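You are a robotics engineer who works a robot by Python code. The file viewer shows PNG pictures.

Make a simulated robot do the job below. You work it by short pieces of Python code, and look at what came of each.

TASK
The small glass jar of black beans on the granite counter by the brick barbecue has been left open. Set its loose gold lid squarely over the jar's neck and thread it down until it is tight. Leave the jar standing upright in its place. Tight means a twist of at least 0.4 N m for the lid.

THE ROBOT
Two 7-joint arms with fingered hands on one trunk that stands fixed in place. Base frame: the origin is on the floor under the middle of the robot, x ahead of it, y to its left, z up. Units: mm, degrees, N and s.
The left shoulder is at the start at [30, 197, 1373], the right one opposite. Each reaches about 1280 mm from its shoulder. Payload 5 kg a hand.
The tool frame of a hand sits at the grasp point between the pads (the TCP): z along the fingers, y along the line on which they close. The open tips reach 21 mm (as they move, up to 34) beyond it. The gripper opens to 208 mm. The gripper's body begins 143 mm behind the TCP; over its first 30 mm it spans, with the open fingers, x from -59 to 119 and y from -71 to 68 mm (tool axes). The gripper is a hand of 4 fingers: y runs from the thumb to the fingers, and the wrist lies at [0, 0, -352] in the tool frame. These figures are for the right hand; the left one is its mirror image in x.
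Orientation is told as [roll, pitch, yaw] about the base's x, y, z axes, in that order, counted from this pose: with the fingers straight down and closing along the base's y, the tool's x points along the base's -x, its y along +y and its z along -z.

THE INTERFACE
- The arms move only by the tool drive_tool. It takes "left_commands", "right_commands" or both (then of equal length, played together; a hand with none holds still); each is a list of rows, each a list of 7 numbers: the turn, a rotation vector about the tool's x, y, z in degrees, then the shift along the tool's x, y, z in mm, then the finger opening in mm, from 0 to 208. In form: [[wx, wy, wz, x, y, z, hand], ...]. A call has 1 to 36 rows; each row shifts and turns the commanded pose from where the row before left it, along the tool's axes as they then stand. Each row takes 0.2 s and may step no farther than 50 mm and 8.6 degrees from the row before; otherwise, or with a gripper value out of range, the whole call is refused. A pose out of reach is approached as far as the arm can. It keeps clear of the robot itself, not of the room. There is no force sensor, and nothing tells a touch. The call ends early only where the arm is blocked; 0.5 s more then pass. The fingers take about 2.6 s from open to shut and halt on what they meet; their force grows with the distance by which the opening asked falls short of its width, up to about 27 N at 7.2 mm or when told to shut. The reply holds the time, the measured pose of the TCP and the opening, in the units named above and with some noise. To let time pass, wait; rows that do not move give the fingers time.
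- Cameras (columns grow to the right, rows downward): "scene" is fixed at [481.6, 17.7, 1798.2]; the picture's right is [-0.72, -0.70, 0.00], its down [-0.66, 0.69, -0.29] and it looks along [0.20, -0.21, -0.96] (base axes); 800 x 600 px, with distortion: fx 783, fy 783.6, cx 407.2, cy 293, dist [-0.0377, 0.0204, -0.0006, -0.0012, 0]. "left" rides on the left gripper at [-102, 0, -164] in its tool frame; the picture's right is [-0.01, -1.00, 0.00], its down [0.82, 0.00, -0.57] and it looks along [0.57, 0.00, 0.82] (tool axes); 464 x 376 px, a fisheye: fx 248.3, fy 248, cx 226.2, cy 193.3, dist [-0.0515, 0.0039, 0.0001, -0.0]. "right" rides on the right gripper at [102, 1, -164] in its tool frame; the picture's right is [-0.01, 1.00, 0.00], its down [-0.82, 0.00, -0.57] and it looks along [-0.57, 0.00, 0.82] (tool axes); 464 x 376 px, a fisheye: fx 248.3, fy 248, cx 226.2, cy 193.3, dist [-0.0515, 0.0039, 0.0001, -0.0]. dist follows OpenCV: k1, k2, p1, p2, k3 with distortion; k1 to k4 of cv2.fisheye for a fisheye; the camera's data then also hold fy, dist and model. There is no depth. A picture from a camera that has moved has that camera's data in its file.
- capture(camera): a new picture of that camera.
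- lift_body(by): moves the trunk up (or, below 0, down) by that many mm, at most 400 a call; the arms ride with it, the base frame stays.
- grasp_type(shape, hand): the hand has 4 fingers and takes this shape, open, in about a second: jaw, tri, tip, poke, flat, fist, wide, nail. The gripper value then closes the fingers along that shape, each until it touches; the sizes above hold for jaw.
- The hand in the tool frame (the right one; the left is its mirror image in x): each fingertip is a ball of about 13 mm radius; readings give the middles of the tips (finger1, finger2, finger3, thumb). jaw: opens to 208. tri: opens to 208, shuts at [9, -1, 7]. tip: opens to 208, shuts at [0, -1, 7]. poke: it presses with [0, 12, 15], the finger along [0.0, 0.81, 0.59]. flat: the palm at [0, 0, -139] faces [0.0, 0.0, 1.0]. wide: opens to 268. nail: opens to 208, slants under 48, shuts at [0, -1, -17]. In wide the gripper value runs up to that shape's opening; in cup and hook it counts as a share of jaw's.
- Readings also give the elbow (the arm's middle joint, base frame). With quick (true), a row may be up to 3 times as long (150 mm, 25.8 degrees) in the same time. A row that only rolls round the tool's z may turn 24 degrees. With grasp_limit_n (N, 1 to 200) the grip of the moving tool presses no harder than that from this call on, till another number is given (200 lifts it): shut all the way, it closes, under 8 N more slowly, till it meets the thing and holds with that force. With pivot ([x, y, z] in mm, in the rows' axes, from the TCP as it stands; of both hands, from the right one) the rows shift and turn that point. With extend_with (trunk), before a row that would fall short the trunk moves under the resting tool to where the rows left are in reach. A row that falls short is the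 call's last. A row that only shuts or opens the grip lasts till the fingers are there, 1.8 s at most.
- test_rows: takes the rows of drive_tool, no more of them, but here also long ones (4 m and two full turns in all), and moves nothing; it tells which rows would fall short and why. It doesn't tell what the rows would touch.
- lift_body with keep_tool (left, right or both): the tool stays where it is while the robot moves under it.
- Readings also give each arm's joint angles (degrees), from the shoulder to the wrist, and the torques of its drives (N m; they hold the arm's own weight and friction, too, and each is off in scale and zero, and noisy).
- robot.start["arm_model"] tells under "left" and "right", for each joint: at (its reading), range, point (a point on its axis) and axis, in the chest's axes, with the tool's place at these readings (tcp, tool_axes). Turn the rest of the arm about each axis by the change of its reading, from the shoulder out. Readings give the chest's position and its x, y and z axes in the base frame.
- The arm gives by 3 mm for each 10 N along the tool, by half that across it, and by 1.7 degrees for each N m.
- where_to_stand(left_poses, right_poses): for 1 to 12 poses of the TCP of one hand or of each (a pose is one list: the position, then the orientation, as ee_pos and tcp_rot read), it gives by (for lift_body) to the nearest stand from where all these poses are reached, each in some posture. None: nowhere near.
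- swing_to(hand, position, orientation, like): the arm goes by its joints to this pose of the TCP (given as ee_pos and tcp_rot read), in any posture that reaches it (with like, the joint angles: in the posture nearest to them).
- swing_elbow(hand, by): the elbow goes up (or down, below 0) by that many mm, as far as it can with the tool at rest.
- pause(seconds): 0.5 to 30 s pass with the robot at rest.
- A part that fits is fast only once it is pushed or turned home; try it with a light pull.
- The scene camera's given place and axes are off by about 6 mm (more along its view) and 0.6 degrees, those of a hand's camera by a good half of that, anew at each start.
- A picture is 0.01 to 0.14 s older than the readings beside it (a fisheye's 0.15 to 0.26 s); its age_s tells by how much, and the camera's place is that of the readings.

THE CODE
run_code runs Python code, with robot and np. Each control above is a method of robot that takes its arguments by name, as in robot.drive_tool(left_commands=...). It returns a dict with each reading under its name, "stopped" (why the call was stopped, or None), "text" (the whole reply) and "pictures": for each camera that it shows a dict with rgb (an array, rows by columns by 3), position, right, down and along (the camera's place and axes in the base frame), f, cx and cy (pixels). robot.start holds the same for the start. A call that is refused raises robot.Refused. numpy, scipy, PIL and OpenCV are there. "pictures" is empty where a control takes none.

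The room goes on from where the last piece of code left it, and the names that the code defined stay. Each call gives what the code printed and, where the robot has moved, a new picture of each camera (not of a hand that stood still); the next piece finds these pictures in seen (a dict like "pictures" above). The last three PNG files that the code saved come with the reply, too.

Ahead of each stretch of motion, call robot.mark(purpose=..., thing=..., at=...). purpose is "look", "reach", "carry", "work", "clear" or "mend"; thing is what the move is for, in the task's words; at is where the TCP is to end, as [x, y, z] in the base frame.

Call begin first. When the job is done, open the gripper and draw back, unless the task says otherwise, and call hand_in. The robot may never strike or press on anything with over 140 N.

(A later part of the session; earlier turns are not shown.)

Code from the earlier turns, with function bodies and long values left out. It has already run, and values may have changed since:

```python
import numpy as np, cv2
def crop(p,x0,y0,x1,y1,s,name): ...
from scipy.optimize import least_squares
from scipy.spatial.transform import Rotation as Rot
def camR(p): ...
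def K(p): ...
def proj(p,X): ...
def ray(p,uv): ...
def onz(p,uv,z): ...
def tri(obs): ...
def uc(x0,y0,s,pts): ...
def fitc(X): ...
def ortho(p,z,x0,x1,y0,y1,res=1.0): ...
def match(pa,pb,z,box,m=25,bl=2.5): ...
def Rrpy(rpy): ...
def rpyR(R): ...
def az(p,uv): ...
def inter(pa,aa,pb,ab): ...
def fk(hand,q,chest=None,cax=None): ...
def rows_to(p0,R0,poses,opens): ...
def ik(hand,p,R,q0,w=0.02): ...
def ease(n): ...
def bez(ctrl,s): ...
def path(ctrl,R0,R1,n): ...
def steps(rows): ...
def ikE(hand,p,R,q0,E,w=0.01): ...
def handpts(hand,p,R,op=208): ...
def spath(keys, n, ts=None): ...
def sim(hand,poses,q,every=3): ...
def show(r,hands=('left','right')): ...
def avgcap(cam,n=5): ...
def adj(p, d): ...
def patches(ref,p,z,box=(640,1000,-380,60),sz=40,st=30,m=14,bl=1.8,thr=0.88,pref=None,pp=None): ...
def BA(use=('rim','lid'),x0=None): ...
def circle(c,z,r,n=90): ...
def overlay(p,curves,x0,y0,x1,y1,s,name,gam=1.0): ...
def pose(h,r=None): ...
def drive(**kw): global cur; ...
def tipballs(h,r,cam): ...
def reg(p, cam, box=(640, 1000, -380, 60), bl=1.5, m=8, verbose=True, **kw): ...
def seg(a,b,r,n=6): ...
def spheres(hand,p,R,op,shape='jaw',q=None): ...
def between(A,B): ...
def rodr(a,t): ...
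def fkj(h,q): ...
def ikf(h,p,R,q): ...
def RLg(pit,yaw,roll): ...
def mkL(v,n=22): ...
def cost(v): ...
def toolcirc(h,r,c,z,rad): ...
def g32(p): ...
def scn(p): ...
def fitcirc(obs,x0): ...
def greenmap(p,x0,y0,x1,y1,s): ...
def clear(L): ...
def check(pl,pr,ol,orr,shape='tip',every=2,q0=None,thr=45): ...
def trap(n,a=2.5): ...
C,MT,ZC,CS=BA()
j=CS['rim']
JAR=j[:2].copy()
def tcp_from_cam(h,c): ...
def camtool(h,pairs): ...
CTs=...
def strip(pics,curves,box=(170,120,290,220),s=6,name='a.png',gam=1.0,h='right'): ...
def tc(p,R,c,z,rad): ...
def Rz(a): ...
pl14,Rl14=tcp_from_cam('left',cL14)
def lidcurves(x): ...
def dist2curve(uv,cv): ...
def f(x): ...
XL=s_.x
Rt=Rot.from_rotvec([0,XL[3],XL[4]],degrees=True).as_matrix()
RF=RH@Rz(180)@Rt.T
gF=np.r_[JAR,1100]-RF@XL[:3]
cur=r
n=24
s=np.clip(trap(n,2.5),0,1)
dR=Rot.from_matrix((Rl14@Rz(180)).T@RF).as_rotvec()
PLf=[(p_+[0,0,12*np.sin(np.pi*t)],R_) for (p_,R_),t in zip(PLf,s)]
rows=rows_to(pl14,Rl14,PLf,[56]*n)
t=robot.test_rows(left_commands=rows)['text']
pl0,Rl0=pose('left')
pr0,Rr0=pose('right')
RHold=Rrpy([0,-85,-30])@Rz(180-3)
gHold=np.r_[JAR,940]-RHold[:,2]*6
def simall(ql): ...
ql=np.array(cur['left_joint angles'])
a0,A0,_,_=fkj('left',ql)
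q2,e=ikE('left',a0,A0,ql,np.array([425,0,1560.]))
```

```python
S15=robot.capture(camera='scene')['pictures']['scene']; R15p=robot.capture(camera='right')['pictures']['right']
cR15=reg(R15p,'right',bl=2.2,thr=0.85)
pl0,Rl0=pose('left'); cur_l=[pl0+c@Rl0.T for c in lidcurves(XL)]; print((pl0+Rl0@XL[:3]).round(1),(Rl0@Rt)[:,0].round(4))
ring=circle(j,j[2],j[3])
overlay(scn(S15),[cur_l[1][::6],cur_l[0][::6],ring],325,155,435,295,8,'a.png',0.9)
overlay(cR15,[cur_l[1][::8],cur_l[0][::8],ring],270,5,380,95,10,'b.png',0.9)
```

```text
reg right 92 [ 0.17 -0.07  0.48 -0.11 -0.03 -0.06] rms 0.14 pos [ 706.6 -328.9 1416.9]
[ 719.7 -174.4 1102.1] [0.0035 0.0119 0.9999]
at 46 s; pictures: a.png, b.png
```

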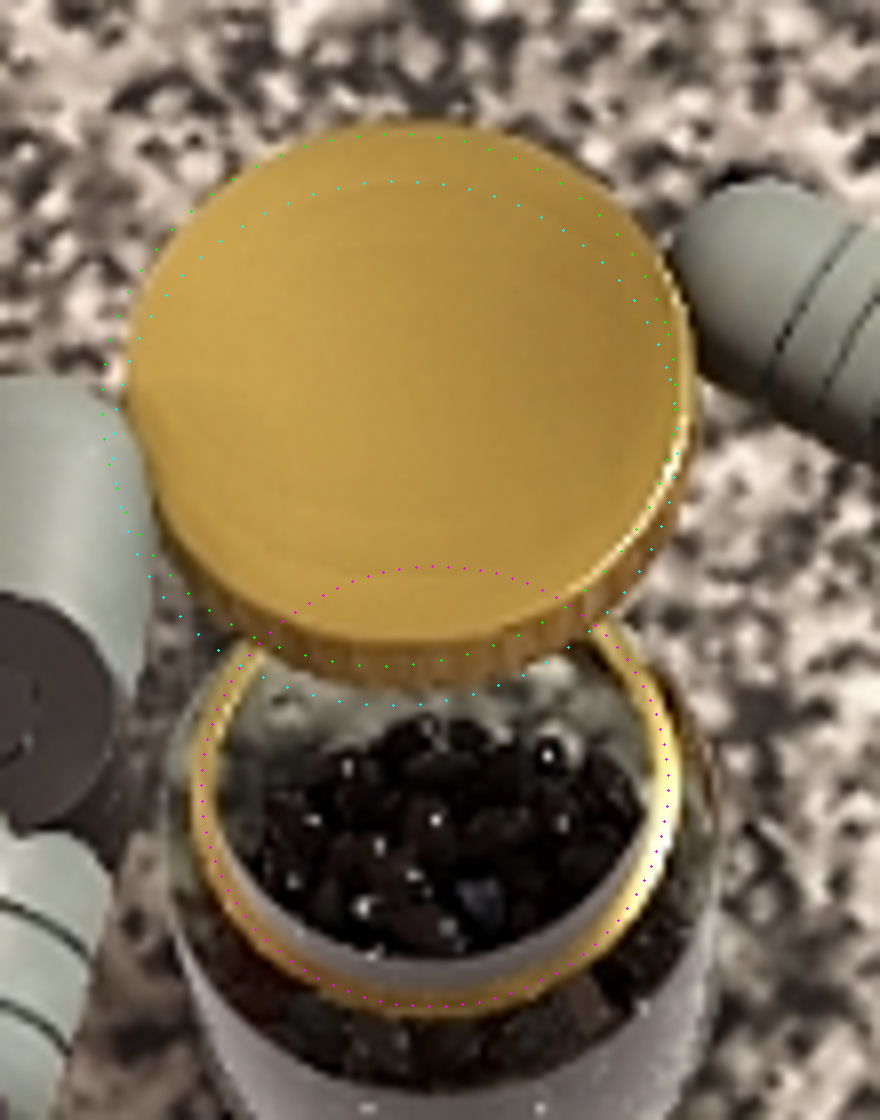

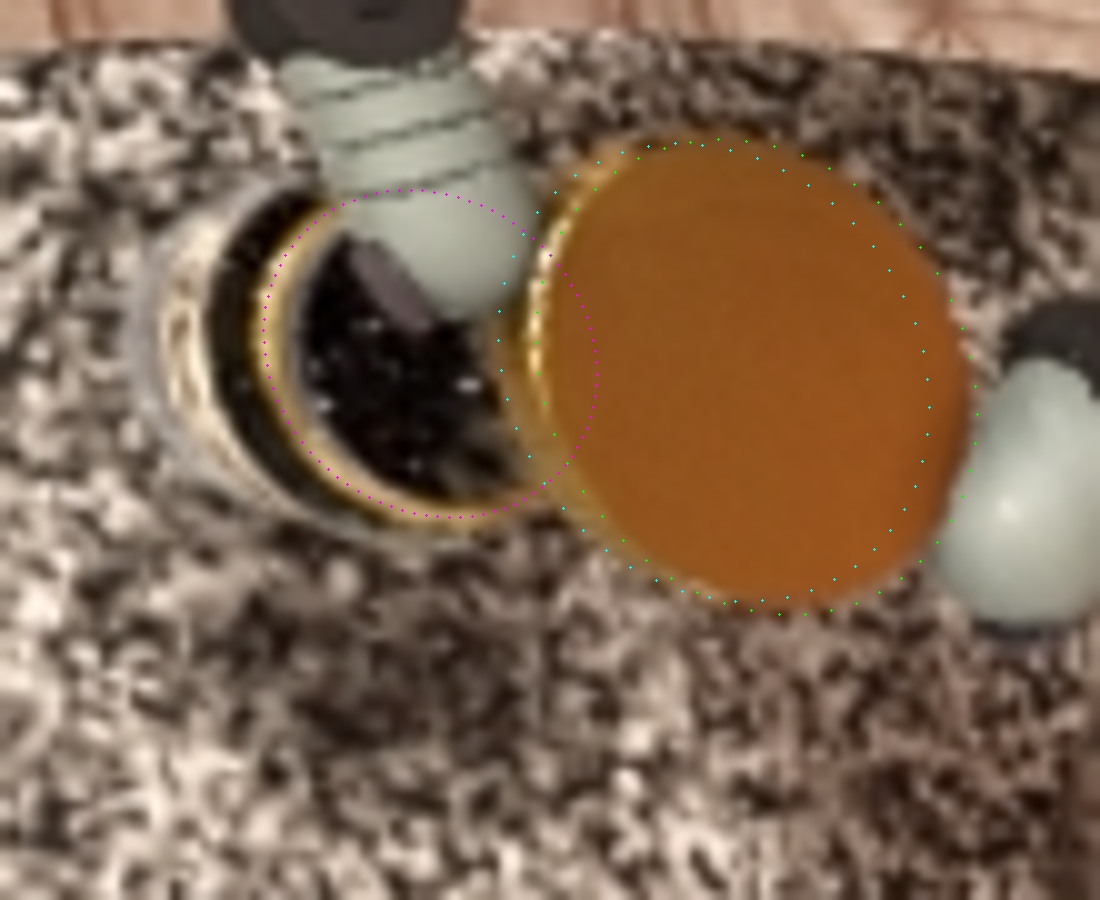

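```python
tS=uc(325,155,8,[(420,119),(530,137),(620,195),(677,280),(697,385),(672,492),(595,587),(490,632),(390,642),(280,617),(190,545),(127,400),(137,310),(200,205),(300,140)])
tR=uc(270,5,10,[(720,130),(810,148),(900,215),(952,300),(975,400),(905,560),(850,597),(770,608),(680,585),(600,515),(548,420),(530,320),(548,230),(625,152)])
bS=uc(325,155,8,[(250,643),(330,678),(420,690),(510,678),(590,640),(665,550)])
lt=fitcirc([(C['S'],tS),(cR15,tR)],[720,-176,1109,33.6])
print(fitc(onz(C['S'],tS,1108.8)),fitc(onz(cR15,tR,1108.8)))
NECK=j[2]+14.7
dlt=np.r_[JAR-lt[:2],(NECK+6+13.4)-lt[2]]; print('delta',dlt.round(1))
# rotate about the lid centre to level it
lc=pl0+Rl0@XL[:3]; p1=lc+dlt-RF@XL[:3]
ps=path([pl0,np.r_[p1[:2],(pl0[2]+p1[2])/2],p1],Rl0,RF,8); rows=rows_to(pl0,Rl0,ps,[56]*8)+[[0,0,0,0,0,0,56]]; print(steps(rows))
robot.mark(purpose='carry',thing='gold lid',at=(p1-[0,0,12]).round(1).tolist())
r=drive(left_commands=rows); r16=r
S16=robot.capture(camera='scene')['pictures']['scene']; R16p=robot.capture(camera='right')['pictures']['right']; L16p=robot.capture(camera='left')['pictures']['left']
cR16=reg(R16p,'right',bl=2.2,thr=0.85)
zt=NECK+6+13.4
cv=[circle(JAR,zt,33.8),circle(JAR,zt-13.4,33.9),ring]
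overlay(scn(S16),cv,335,200,425,300,10,'a.png',0.9)
overlay(cR16,cv,275,10,350,75,13,'b.png',0.9)
overlay(adj(L16p,MT['left']),cv+[circle(JAR,NECK,30.7)],170,105,295,225,8,'c.png',0.9)
```

```text
circle [ 718.2 -176.9 1112.8   33.6] rms 0.31
(array([ 719.3860479 , -178.06835108]), np.float64(33.783031225947695), np.float64(0.2259557571657811)) (array([ 718.49367444, -174.89149319]), np.float64(34.11390675479097), np.float64(0.35544827225037806))
delta [   1.8    2.3 -106.1]
(np.float64(0.1), np.float64(17.3))
t 48.4 stopped None
left [714.7, -169.8, 996.8] [-57.2, 87.7, 92.9] open 64.0 tips [[-37.1, 135.8, 2.3], [0.0, 43.6, 8.0], [37.6, 124.2, 5.7], [0.3, -47.3, 4.7]]
   q [-52.9, 97.0, -35.7, 116.9, 17.1, -98.0, -64.8] tau [-13.43, -45.34, -12.27, -0.88, 2.14, -4.46, 0.4] elbow [335.4, -173.1, 1407.1]
reg right 94 [ 0.16  0.04  0.34 -0.14 -0.01 -0.06] rms 0.14 pos [ 706.5 -329.  1417.1]
at 48 s; pictures: scene, left, a.png, b.png, c.png
```

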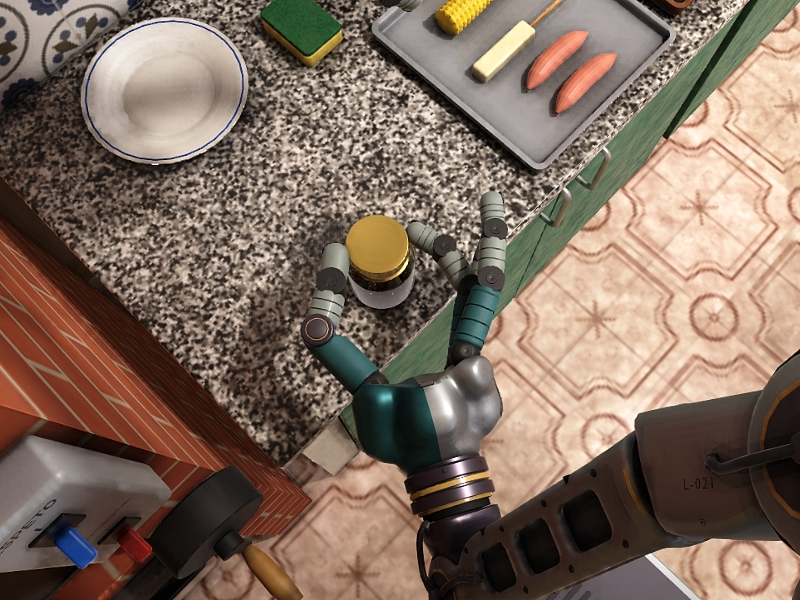

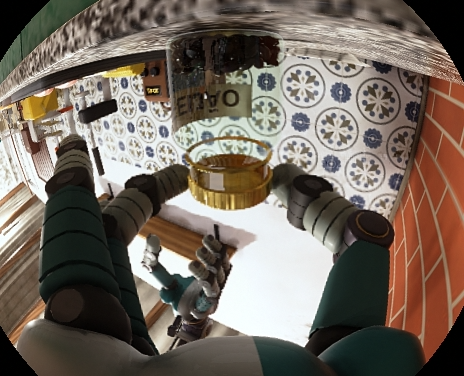

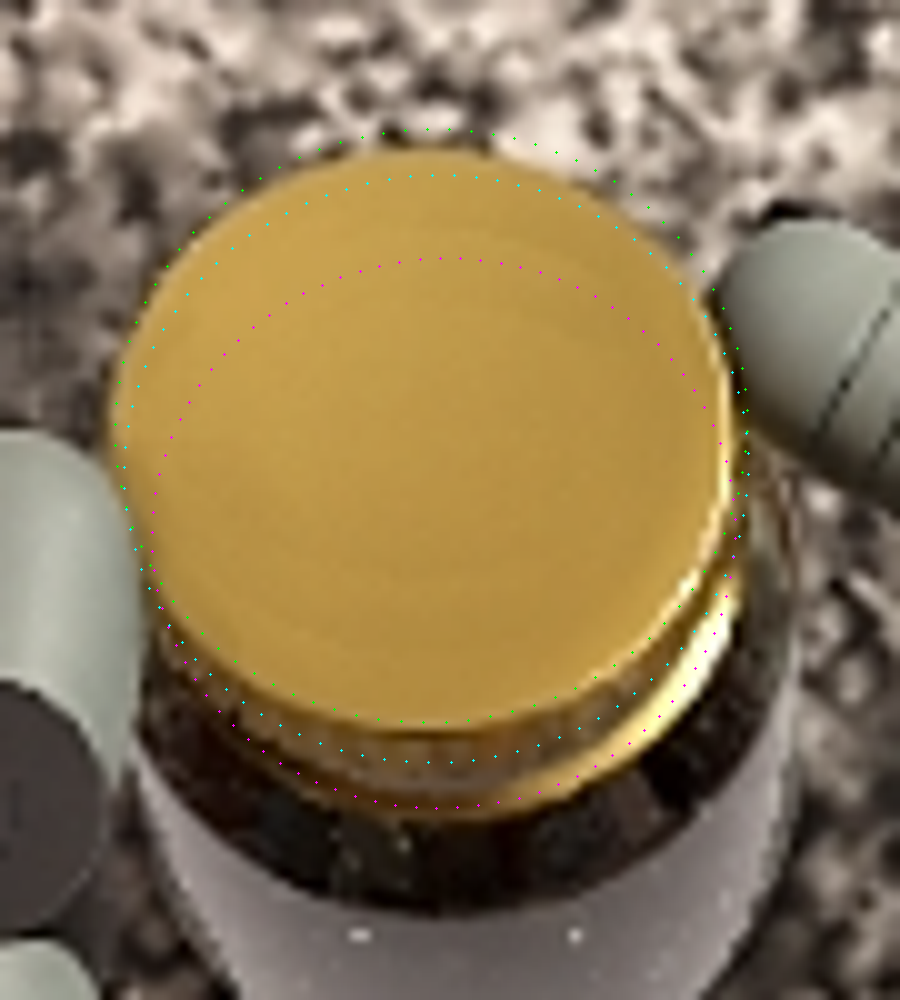

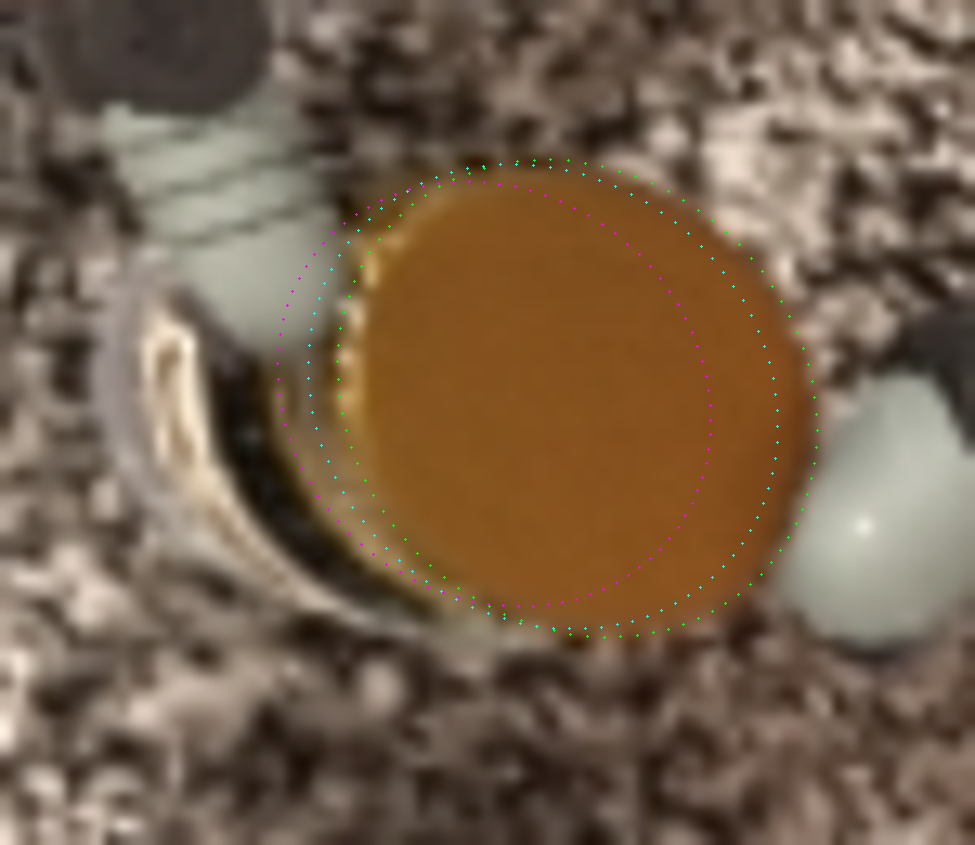

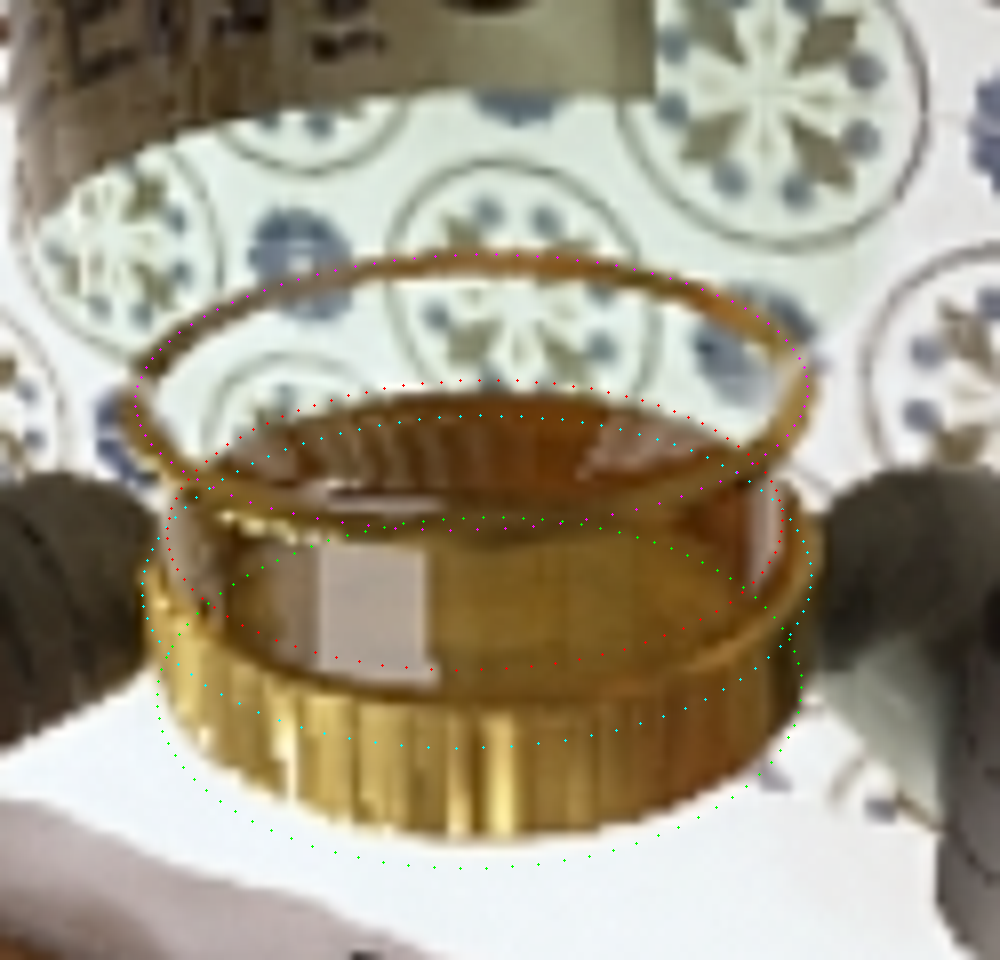

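```python
tS=uc(335,200,10,[(420,147),(530,165),(630,220),(705,305),(738,420),(715,555),(630,665),(530,718),(420,731),(300,708),(200,645),(108,420),(135,305),(210,215),(310,162)])
tR=uc(275,10,13,[(540,160),(640,182),(730,240),(790,315),(815,420),(795,520),(740,595),(660,630),(570,632),(470,595),(385,515),(340,400),(355,290),(420,200)])
ringL=uc(170,105,8,[(133,405),(165,350),(250,300),(370,270),(490,260),(610,272),(720,307),(790,355),(808,400),(785,445),(700,495),(600,520),(490,530),(370,527),(250,505),(170,465)])
oL_=uc(170,105,8,[(260,435),(370,402),(490,391),(610,402),(720,432),(800,485),(824,540),(800,605),(720,662),(610,697),(490,710),(370,702),(250,670),(170,625),(142,570)])
bL_=uc(170,105,8,[(170,700),(230,768),(330,818),(470,842),(600,828),(720,785),(780,725)])
def lidw(x,R_=33.9,H=13.4):
    R=Rot.from_rotvec([x[3],x[4],0],degrees=True).as_matrix(); a=np.linspace(0,2*np.pi,400)
    return [x[:3]+np.c_[R_*np.cos(a),R_*np.sin(a),np.full(400,dz)]@R.T for dz in(0,H)]
ring4=circle(j,j[2],j[3],400)
def f(x):
    cl=adj(L16p,MT['left']+x[5:11]); o,t_=lidw(x)
    return np.r_[dist2curve(tS,proj(C['S'],t_))/.4,dist2curve(tR,proj(cR16,t_))/.4,dist2curve(ringL,proj(cl,ring4))/.5,dist2curve(oL_,proj(cl,o))/.4,dist2curve(bL_,proj(cl,t_))/.4,x[5:11]/[1.2,1.2,1.2,.2,.2,.2]]
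s_=least_squares(f,np.r_[JAR,988,0,0,np.zeros(6)]); x=s_.x; print('lid bottom centre',x[:3].round(2),'offset',(x[:2]-JAR).round(2),'tilt',x[3:5].round(2),'cam',x[5:].round(2),np.sqrt(np.mean(s_.fun**2)).round(2),np.sqrt(np.diag(np.linalg.inv(s_.jac.T@s_.jac)))[:5].round(2))
cl16=adj(L16p,MT['left']+x[5:11]); X16=x[:5].copy()
q=dict(CTs['left']); q['rgb']=L16p['rgb']; overlay(q,[c[::6] for c in lidcurves(XL)],170,105,295,225,8,'a.png',0.8)
overlay(cl16,[lidw(x)[0][::6],ring,circle(JAR,989,30.7)],170,105,295,225,8,'b.png',0.6)
print(Rot.from_matrix(RF.T@pose('left')[1]).as_rotvec(degrees=True).round(2),(pose('left')[1]@Rt)[:,0].round(4))
```

```text
lid bottom centre [ 720.63 -173.78  989.35] offset [0.68 0.89] tilt [-0.04 -0.2 ] cam [ 0.05  0.17 -0.16  0.18  0.04 -0.06] 0.87 [0.13 0.13 0.17 0.32 0.28]
[ 0.1  -0.47  0.58] [ 0.0019 -0.0129  0.9999]
at 48 s; pictures: a.png, b.png
```

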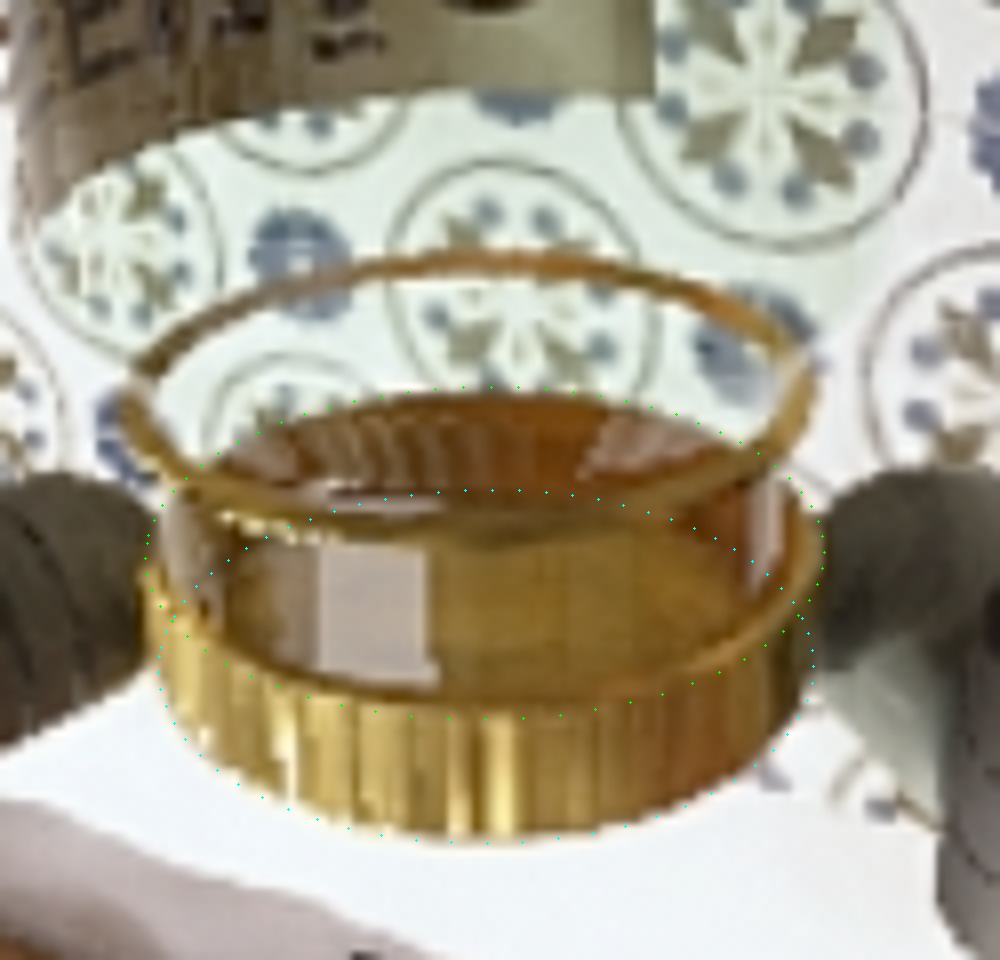

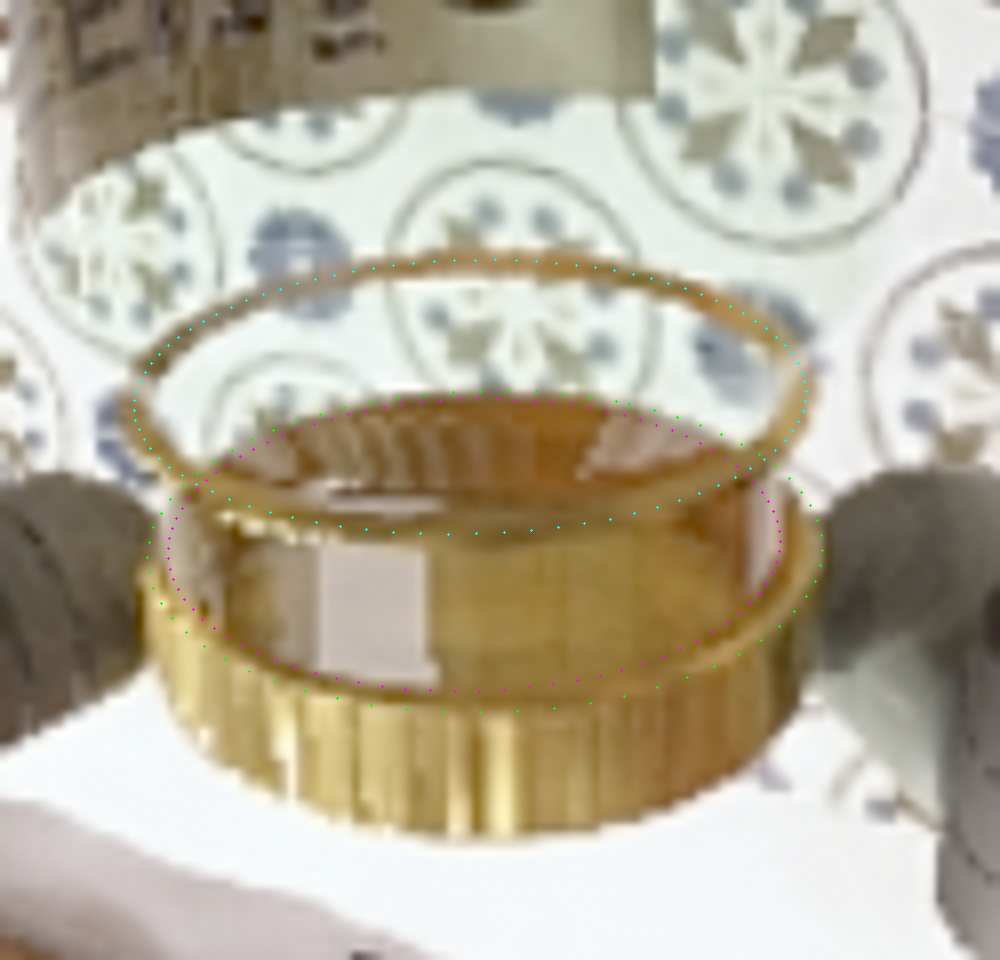

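```python
pl0,Rl0=pose('left'); d0=np.array([-0.7,-0.9,0])
ps=[(pl0+d0,Rl0),(pl0+d0+[0,0,-1.5],Rl0),(pl0+d0+[0,0,-3.2],Rl0),(pl0+d0+[0,0,-5],Rl0),(pl0+d0+[0,0,-6.5],Rl0),(pl0+d0+[0,0,-6.5],Rl0),(pl0+d0+[0,0,-6.5],Rl0)]
r=drive(left_commands=rows_to(pl0,Rl0,ps,[56]*7)); r17=r
def grab():
    return [robot.capture(camera=k)['pictures'][k] for k in('scene','right','left')]
S17,R17p,L17p=grab()
x=np.r_[JAR,989.35-6.5,0,0]; cv=[c[::6] for c in lidw(x)]+[ring]
overlay(scn(S17),cv,335,200,425,300,9,'a.png',0.9)
overlay(adj(L17p,MT['left']),cv,170,105,295,225,8,'b.png',0.8)
q=dict(CTs['left']); q['rgb']=L17p['rgb']; overlay(q,[c[::6] for c in lidcurves(XL)],170,105,295,225,8,'c.png',0.8)
```

```text
t 49.9 stopped None
left [714.1, -170.9, 992.4] [-57.6, 87.6, 92.5] open 64.0 tips [[-37.1, 135.8, 2.3], [0.0, 43.6, 8.0], [37.6, 124.2, 5.7], [0.3, -47.3, 4.7]]
   q [-52.7, 97.6, -35.4, 116.3, 17.4, -98.0, -65.0] tau [-14.67, -44.08, -12.12, 0.08, 2.22, -4.6, 0.51] elbow [331.1, -171.9, 1405.7]
at 50 s; pictures: scene, left, a.png, b.png, c.png
```

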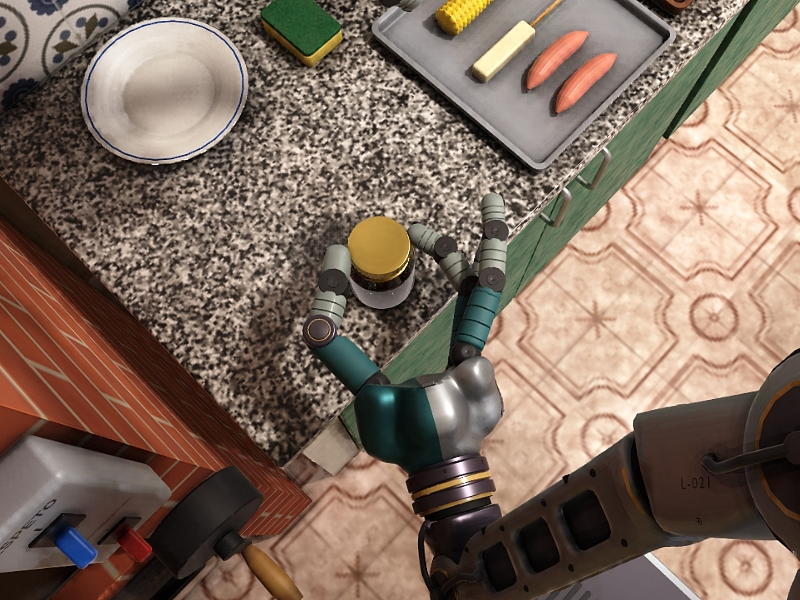

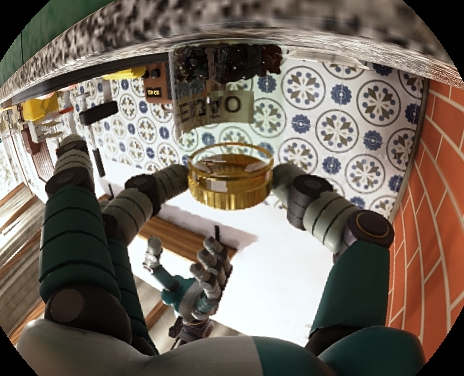

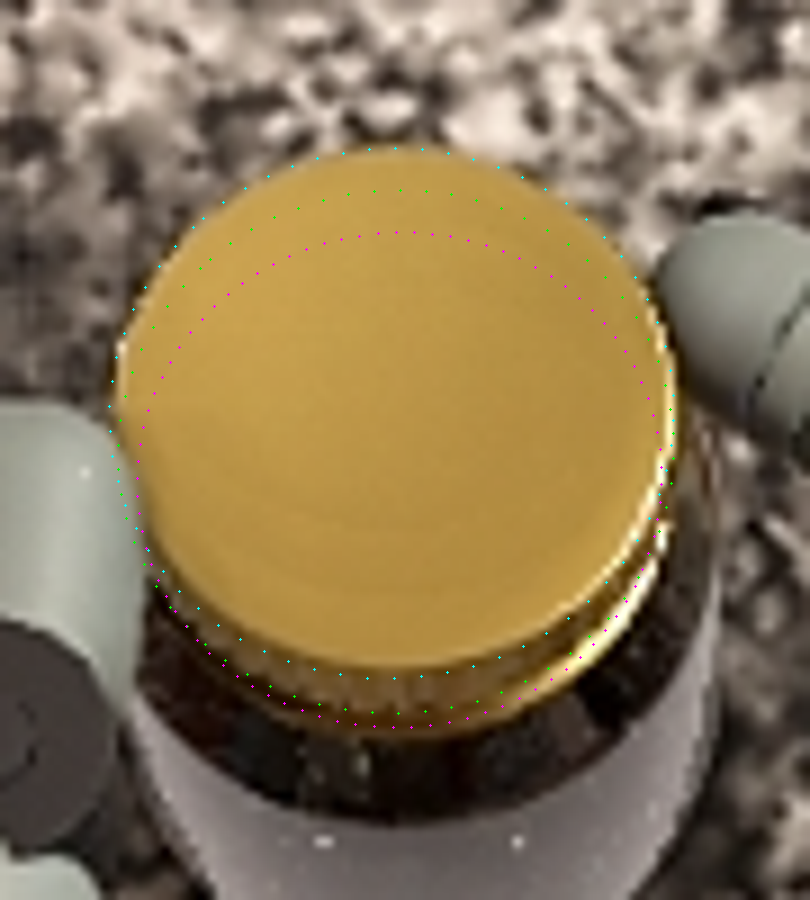

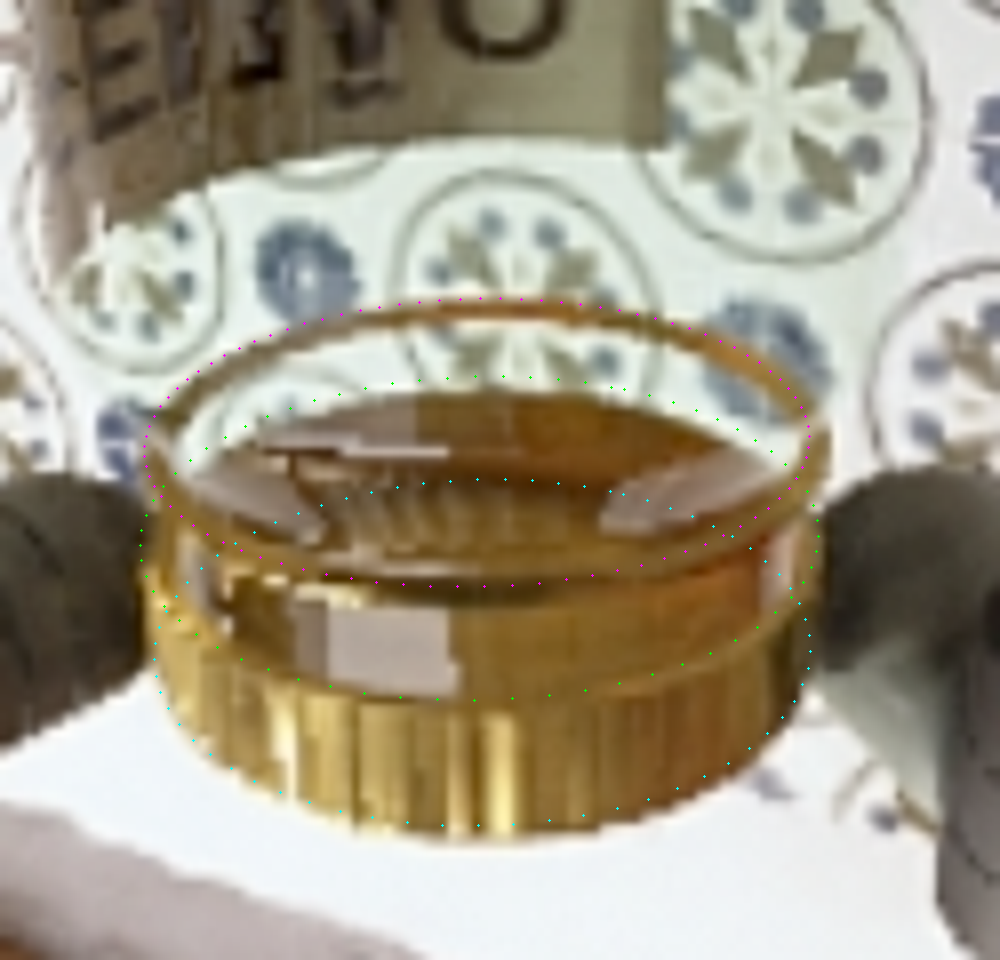

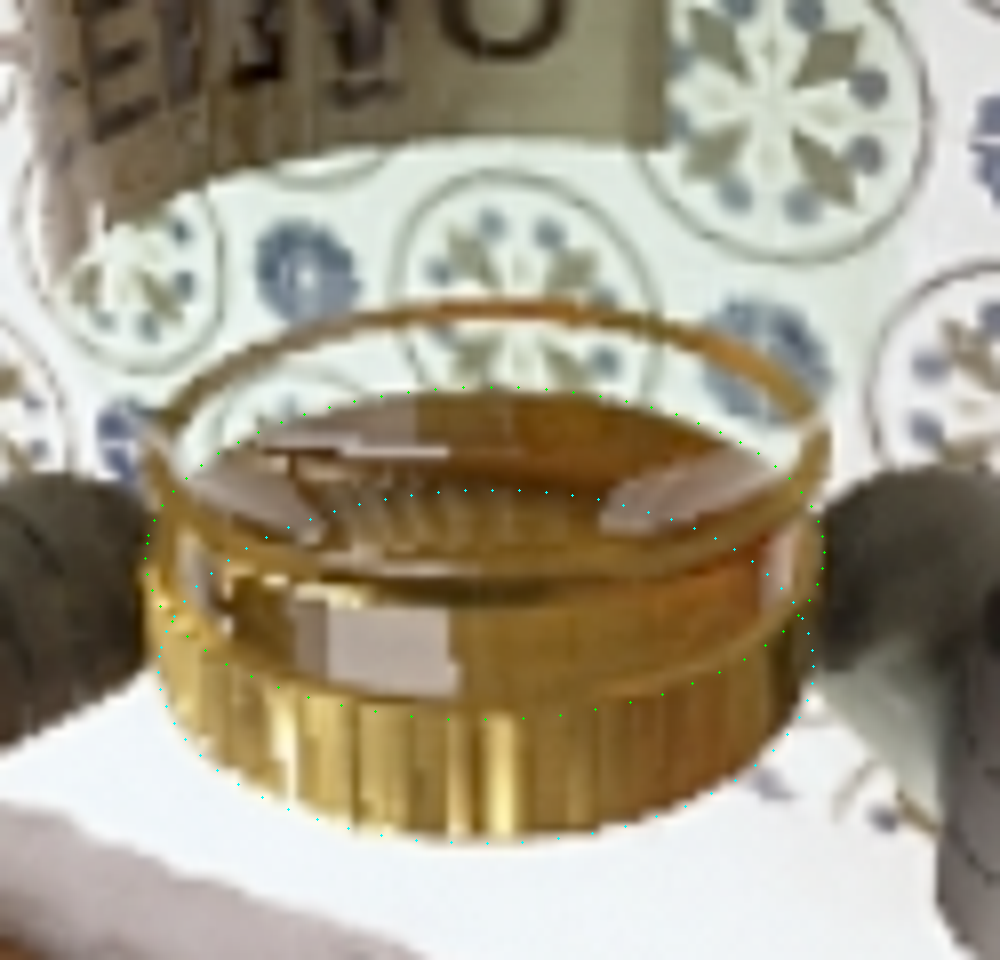

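```python
pl0,Rl0=pose('left')
ps=[(pl0+[0,0,-1.2],Rl0),(pl0+[0,0,-2.5],Rl0),(pl0+[0,0,-2.5],Rl0),(pl0+[0,0,-2.5],Rl0)]
r=drive(left_commands=rows_to(pl0,Rl0,ps,[56]*4)); r18=r
S18,R18p,L18p=grab()
strip([L17p,L18p],[c[::6] for c in lidcurves(XL)],box=(175,125,290,220),s=7,name='s2.png',gam=0.8,h='left')
```

```text
t 50.8 stopped None
left [713.6, -172.1, 988.5] [-57.2, 87.7, 93.1] open 64.1 tips [[-37.1, 135.8, 2.3], [0.0, 43.6, 8.0], [37.6, 124.2, 5.7], [0.3, -47.3, 4.7]]
   q [-52.6, 97.9, -35.3, 116.0, 17.6, -98.1, -65.0] tau [-14.19, -45.32, -12.17, -0.25, 2.16, -4.62, 0.48] elbow [333.7, -170.1, 1399.3]
at 51 s; pictures: scene, t.png, s2.png
```

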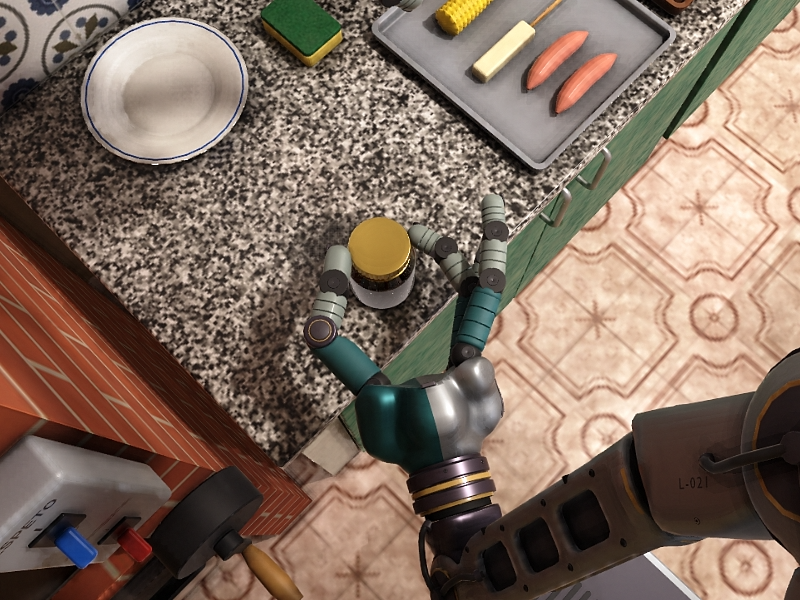

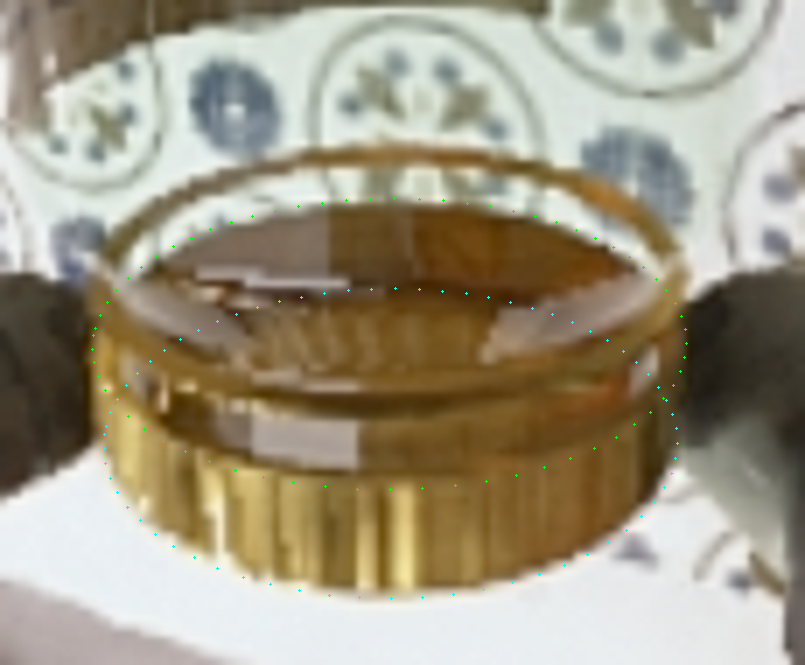

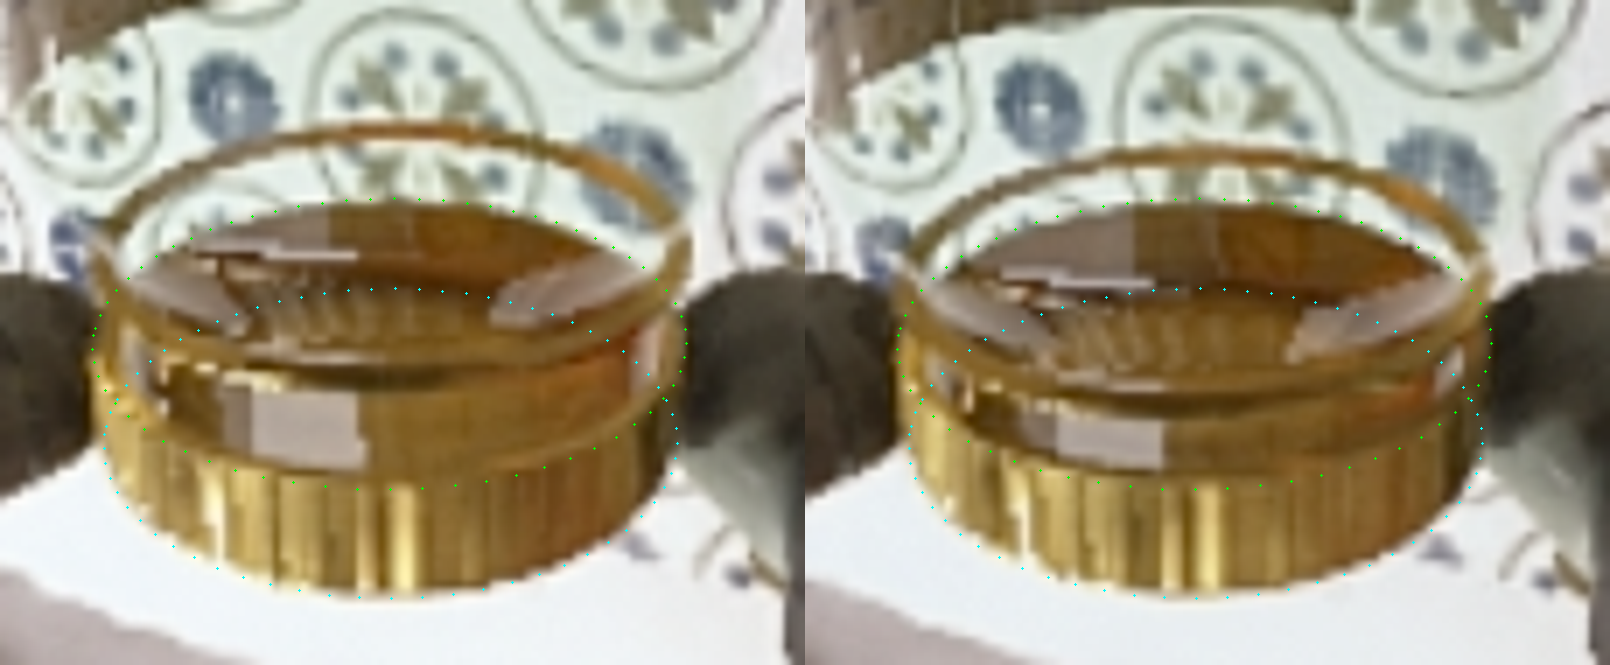

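```python
pl0,Rl0=pose('left')
ps=[(pl0+[0,0,-1.0],Rl0),(pl0+[0,0,-2.0],Rl0),(pl0+[0,0,-2.0],Rl0),(pl0+[0,0,-2.0],Rl0)]
r=drive(left_commands=rows_to(pl0,Rl0,ps,[56]*4)); r19=r
S19,R19p,L19p=grab()
strip([L18p,L19p],[c[::6] for c in lidcurves(XL)],box=(175,125,290,220),s=7,name='s2.png',gam=0.8,h='left')
```

```text
t 51.7 stopped None
left [712.8, -172.9, 987.6] [-58.8, 87.9, 91.4] open 64.1 tips [[-37.1, 135.8, 2.3], [0.0, 43.6, 8.0], [37.6, 124.2, 5.7], [0.3, -47.3, 4.7]]
   q [-52.5, 98.0, -35.2, 115.8, 17.6, -98.2, -65.0] tau [-13.68, -42.29, -9.65, -0.19, 1.47, -3.65, 0.32] elbow [331.8, -172.3, 1398.0]
at 52 s; pictures: scene, t.png, s2.png
```

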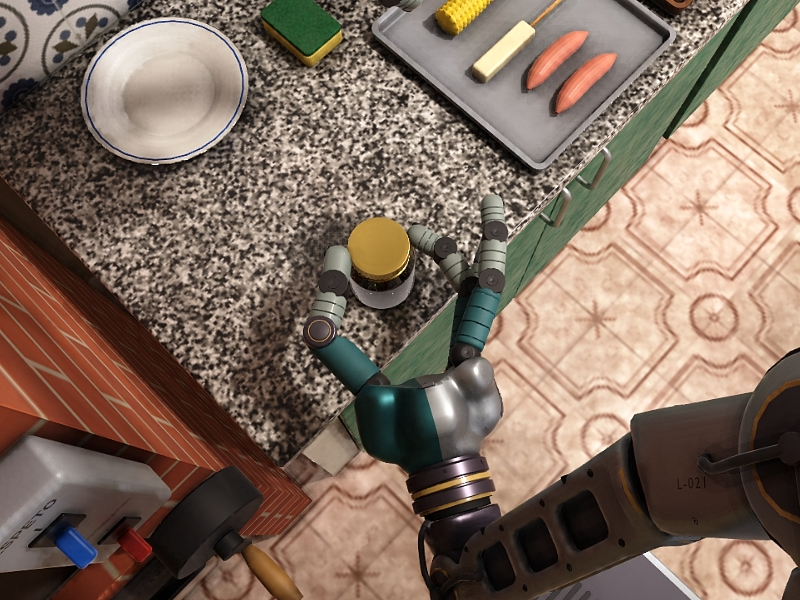

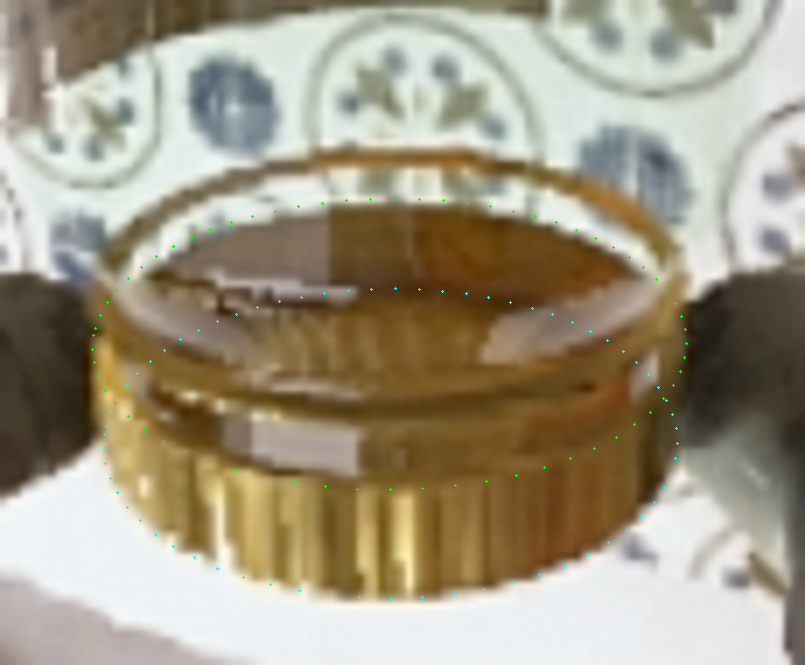

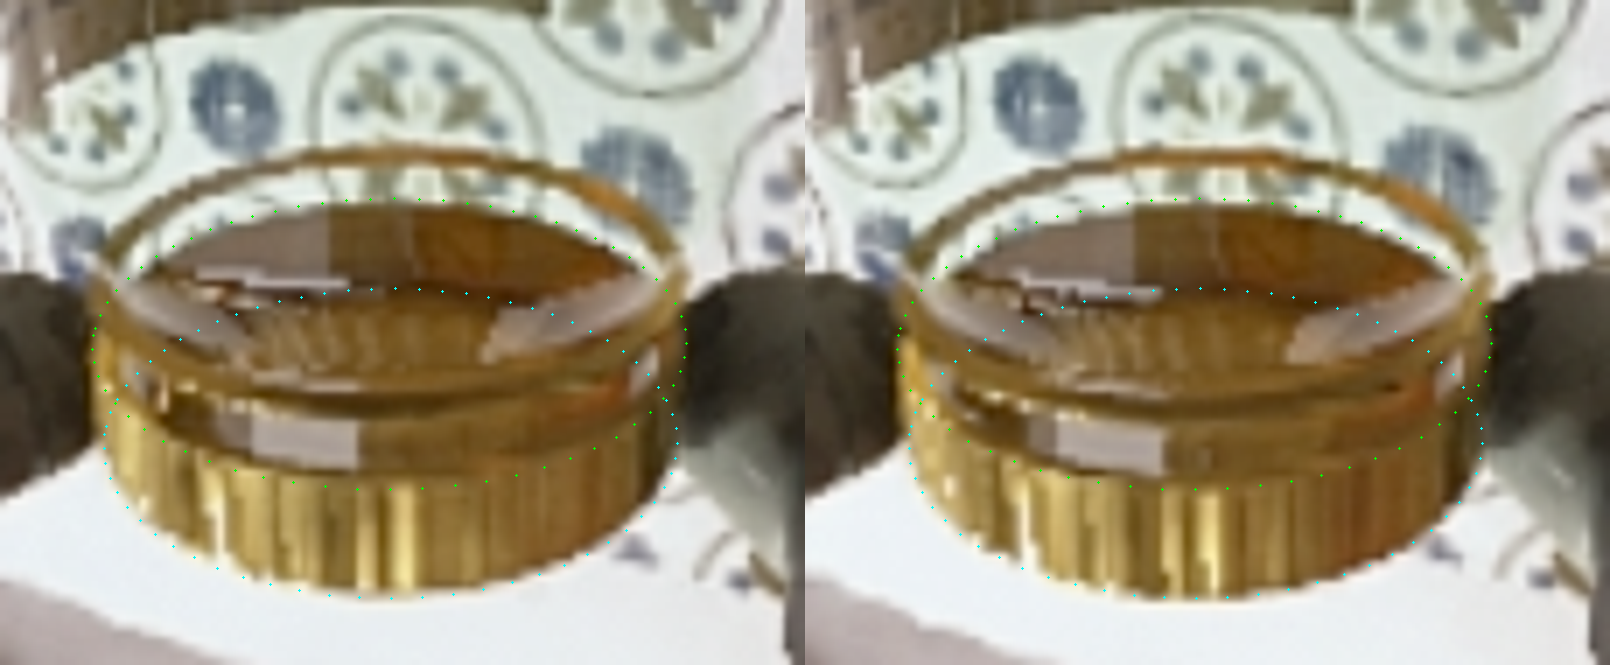

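```python
pl0,Rl0=pose('left'); cR19=reg(R19p,'right',bl=2.2,thr=0.85); pr0,Rr0=tcp_from_cam('right',cR19); print(pr0.round(1),rpyR(Rr0).round(2),cur['right_ee_pos'],cur['right_tcp_rot'])
pr0=(pr0+pose('right')[0])/2
lc=pl0+Rl0@XL[:3]
RHold=Rrpy([0,-84,-30])@Rz(180-2); gHold=lc+[0,0,-52.2+1.5]-RHold@np.array([0,-1.7,5.5]); print(gHold.round(1),RHold[:,1].round(3))
n=18
PL=[(pl0,Rl0)]*3+path([pl0,gHold],Rl0,RHold,9); PL+=[PL[-1]]*(n-len(PL))
oL=[100]*13+[88]*5
s=np.clip(trap(n,4),0,1); psi=-12.1+(102+12.1)*trap(n,3)
PR=list(zip(bez([pr0,pr0+[-50,100,-20],np.r_[JAR,1160],np.r_[JAR,1040]],s),[Rrpy([0,0,a]) for a in psi]))
qq=check(PL,PR,oL,[88]*n,every=3)
rl_=rows_to(pl0,Rl0,PL,oL); rr_=rows_to(pr0,Rr0,PR,[86]*n)
t=robot.test_rows(left_commands=rl_,right_commands=rr_)['text']; print(steps(rl_),steps(rr_),t.split('\n')[0])
```

```text
reg right 94 [ 0.16 -0.03  0.23 -0.15 -0.   -0.05] rms 0.15 pos [ 706.3 -329.  1417.2]
[ 809.8 -350.6 1256.5] [  0.18  -0.18 -12.04] [809.5, -350.0, 1256.2] [0.1, -0.1, -12.1]
[ 712.7 -172.2  935.1] [-0.497 -0.867  0.035]
2 L [ 713. -173.  988.] [-52  99 -35 115  18 -98 -65] elb [ 336. -173. 1396.] {'counter': 43, 'jar': 7} | R [ 795. -321. 1249.] -92 {} btw 61
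5 L [ 713. -173.  973.] [-52  99 -35 114  17 -96 -65] elb [ 339. -170. 1391.] {'counter': 36, 'jar': 8} | R [ 768. -268. 1223.] -106 {} btw 71
8 L [ 713. -172.  950.] [-51 100 -34 113  16 -95 -64] elb [ 343. -167. 1383.] {'counter': 18, 'jar': 8} | R [ 746. -225. 1186.] -120 {} btw 78
11 L [ 713. -172.  935.] [-50 100 -34 112  15 -94 -63] elb [ 346. -164. 1378.] {'counter': 6, 'jar': 8} | R [ 730. -194. 1136.] -136 {} btw 79
14 L [ 713. -172.  935.] [-50 100 -34 112  15 -94 -63] elb [ 346. -164. 1378.] {'counter': 6, 'jar': 2} | R [ 721. -177. 1075.] -151 {} btw 70
17 L [ 713. -172.  935.] [-50 100 -34 112  15 -94 -63] elb [ 346. -164. 1378.] {'counter': 6, 'jar': 2} | R [ 720. -175. 1040.] -163 {'jar': 32} btw 62
(np.float64(0.9), np.float64(7.7)) (np.float64(7.1), np.float64(22.1)) every row is in reach
at 52 s; pictures: scene
```

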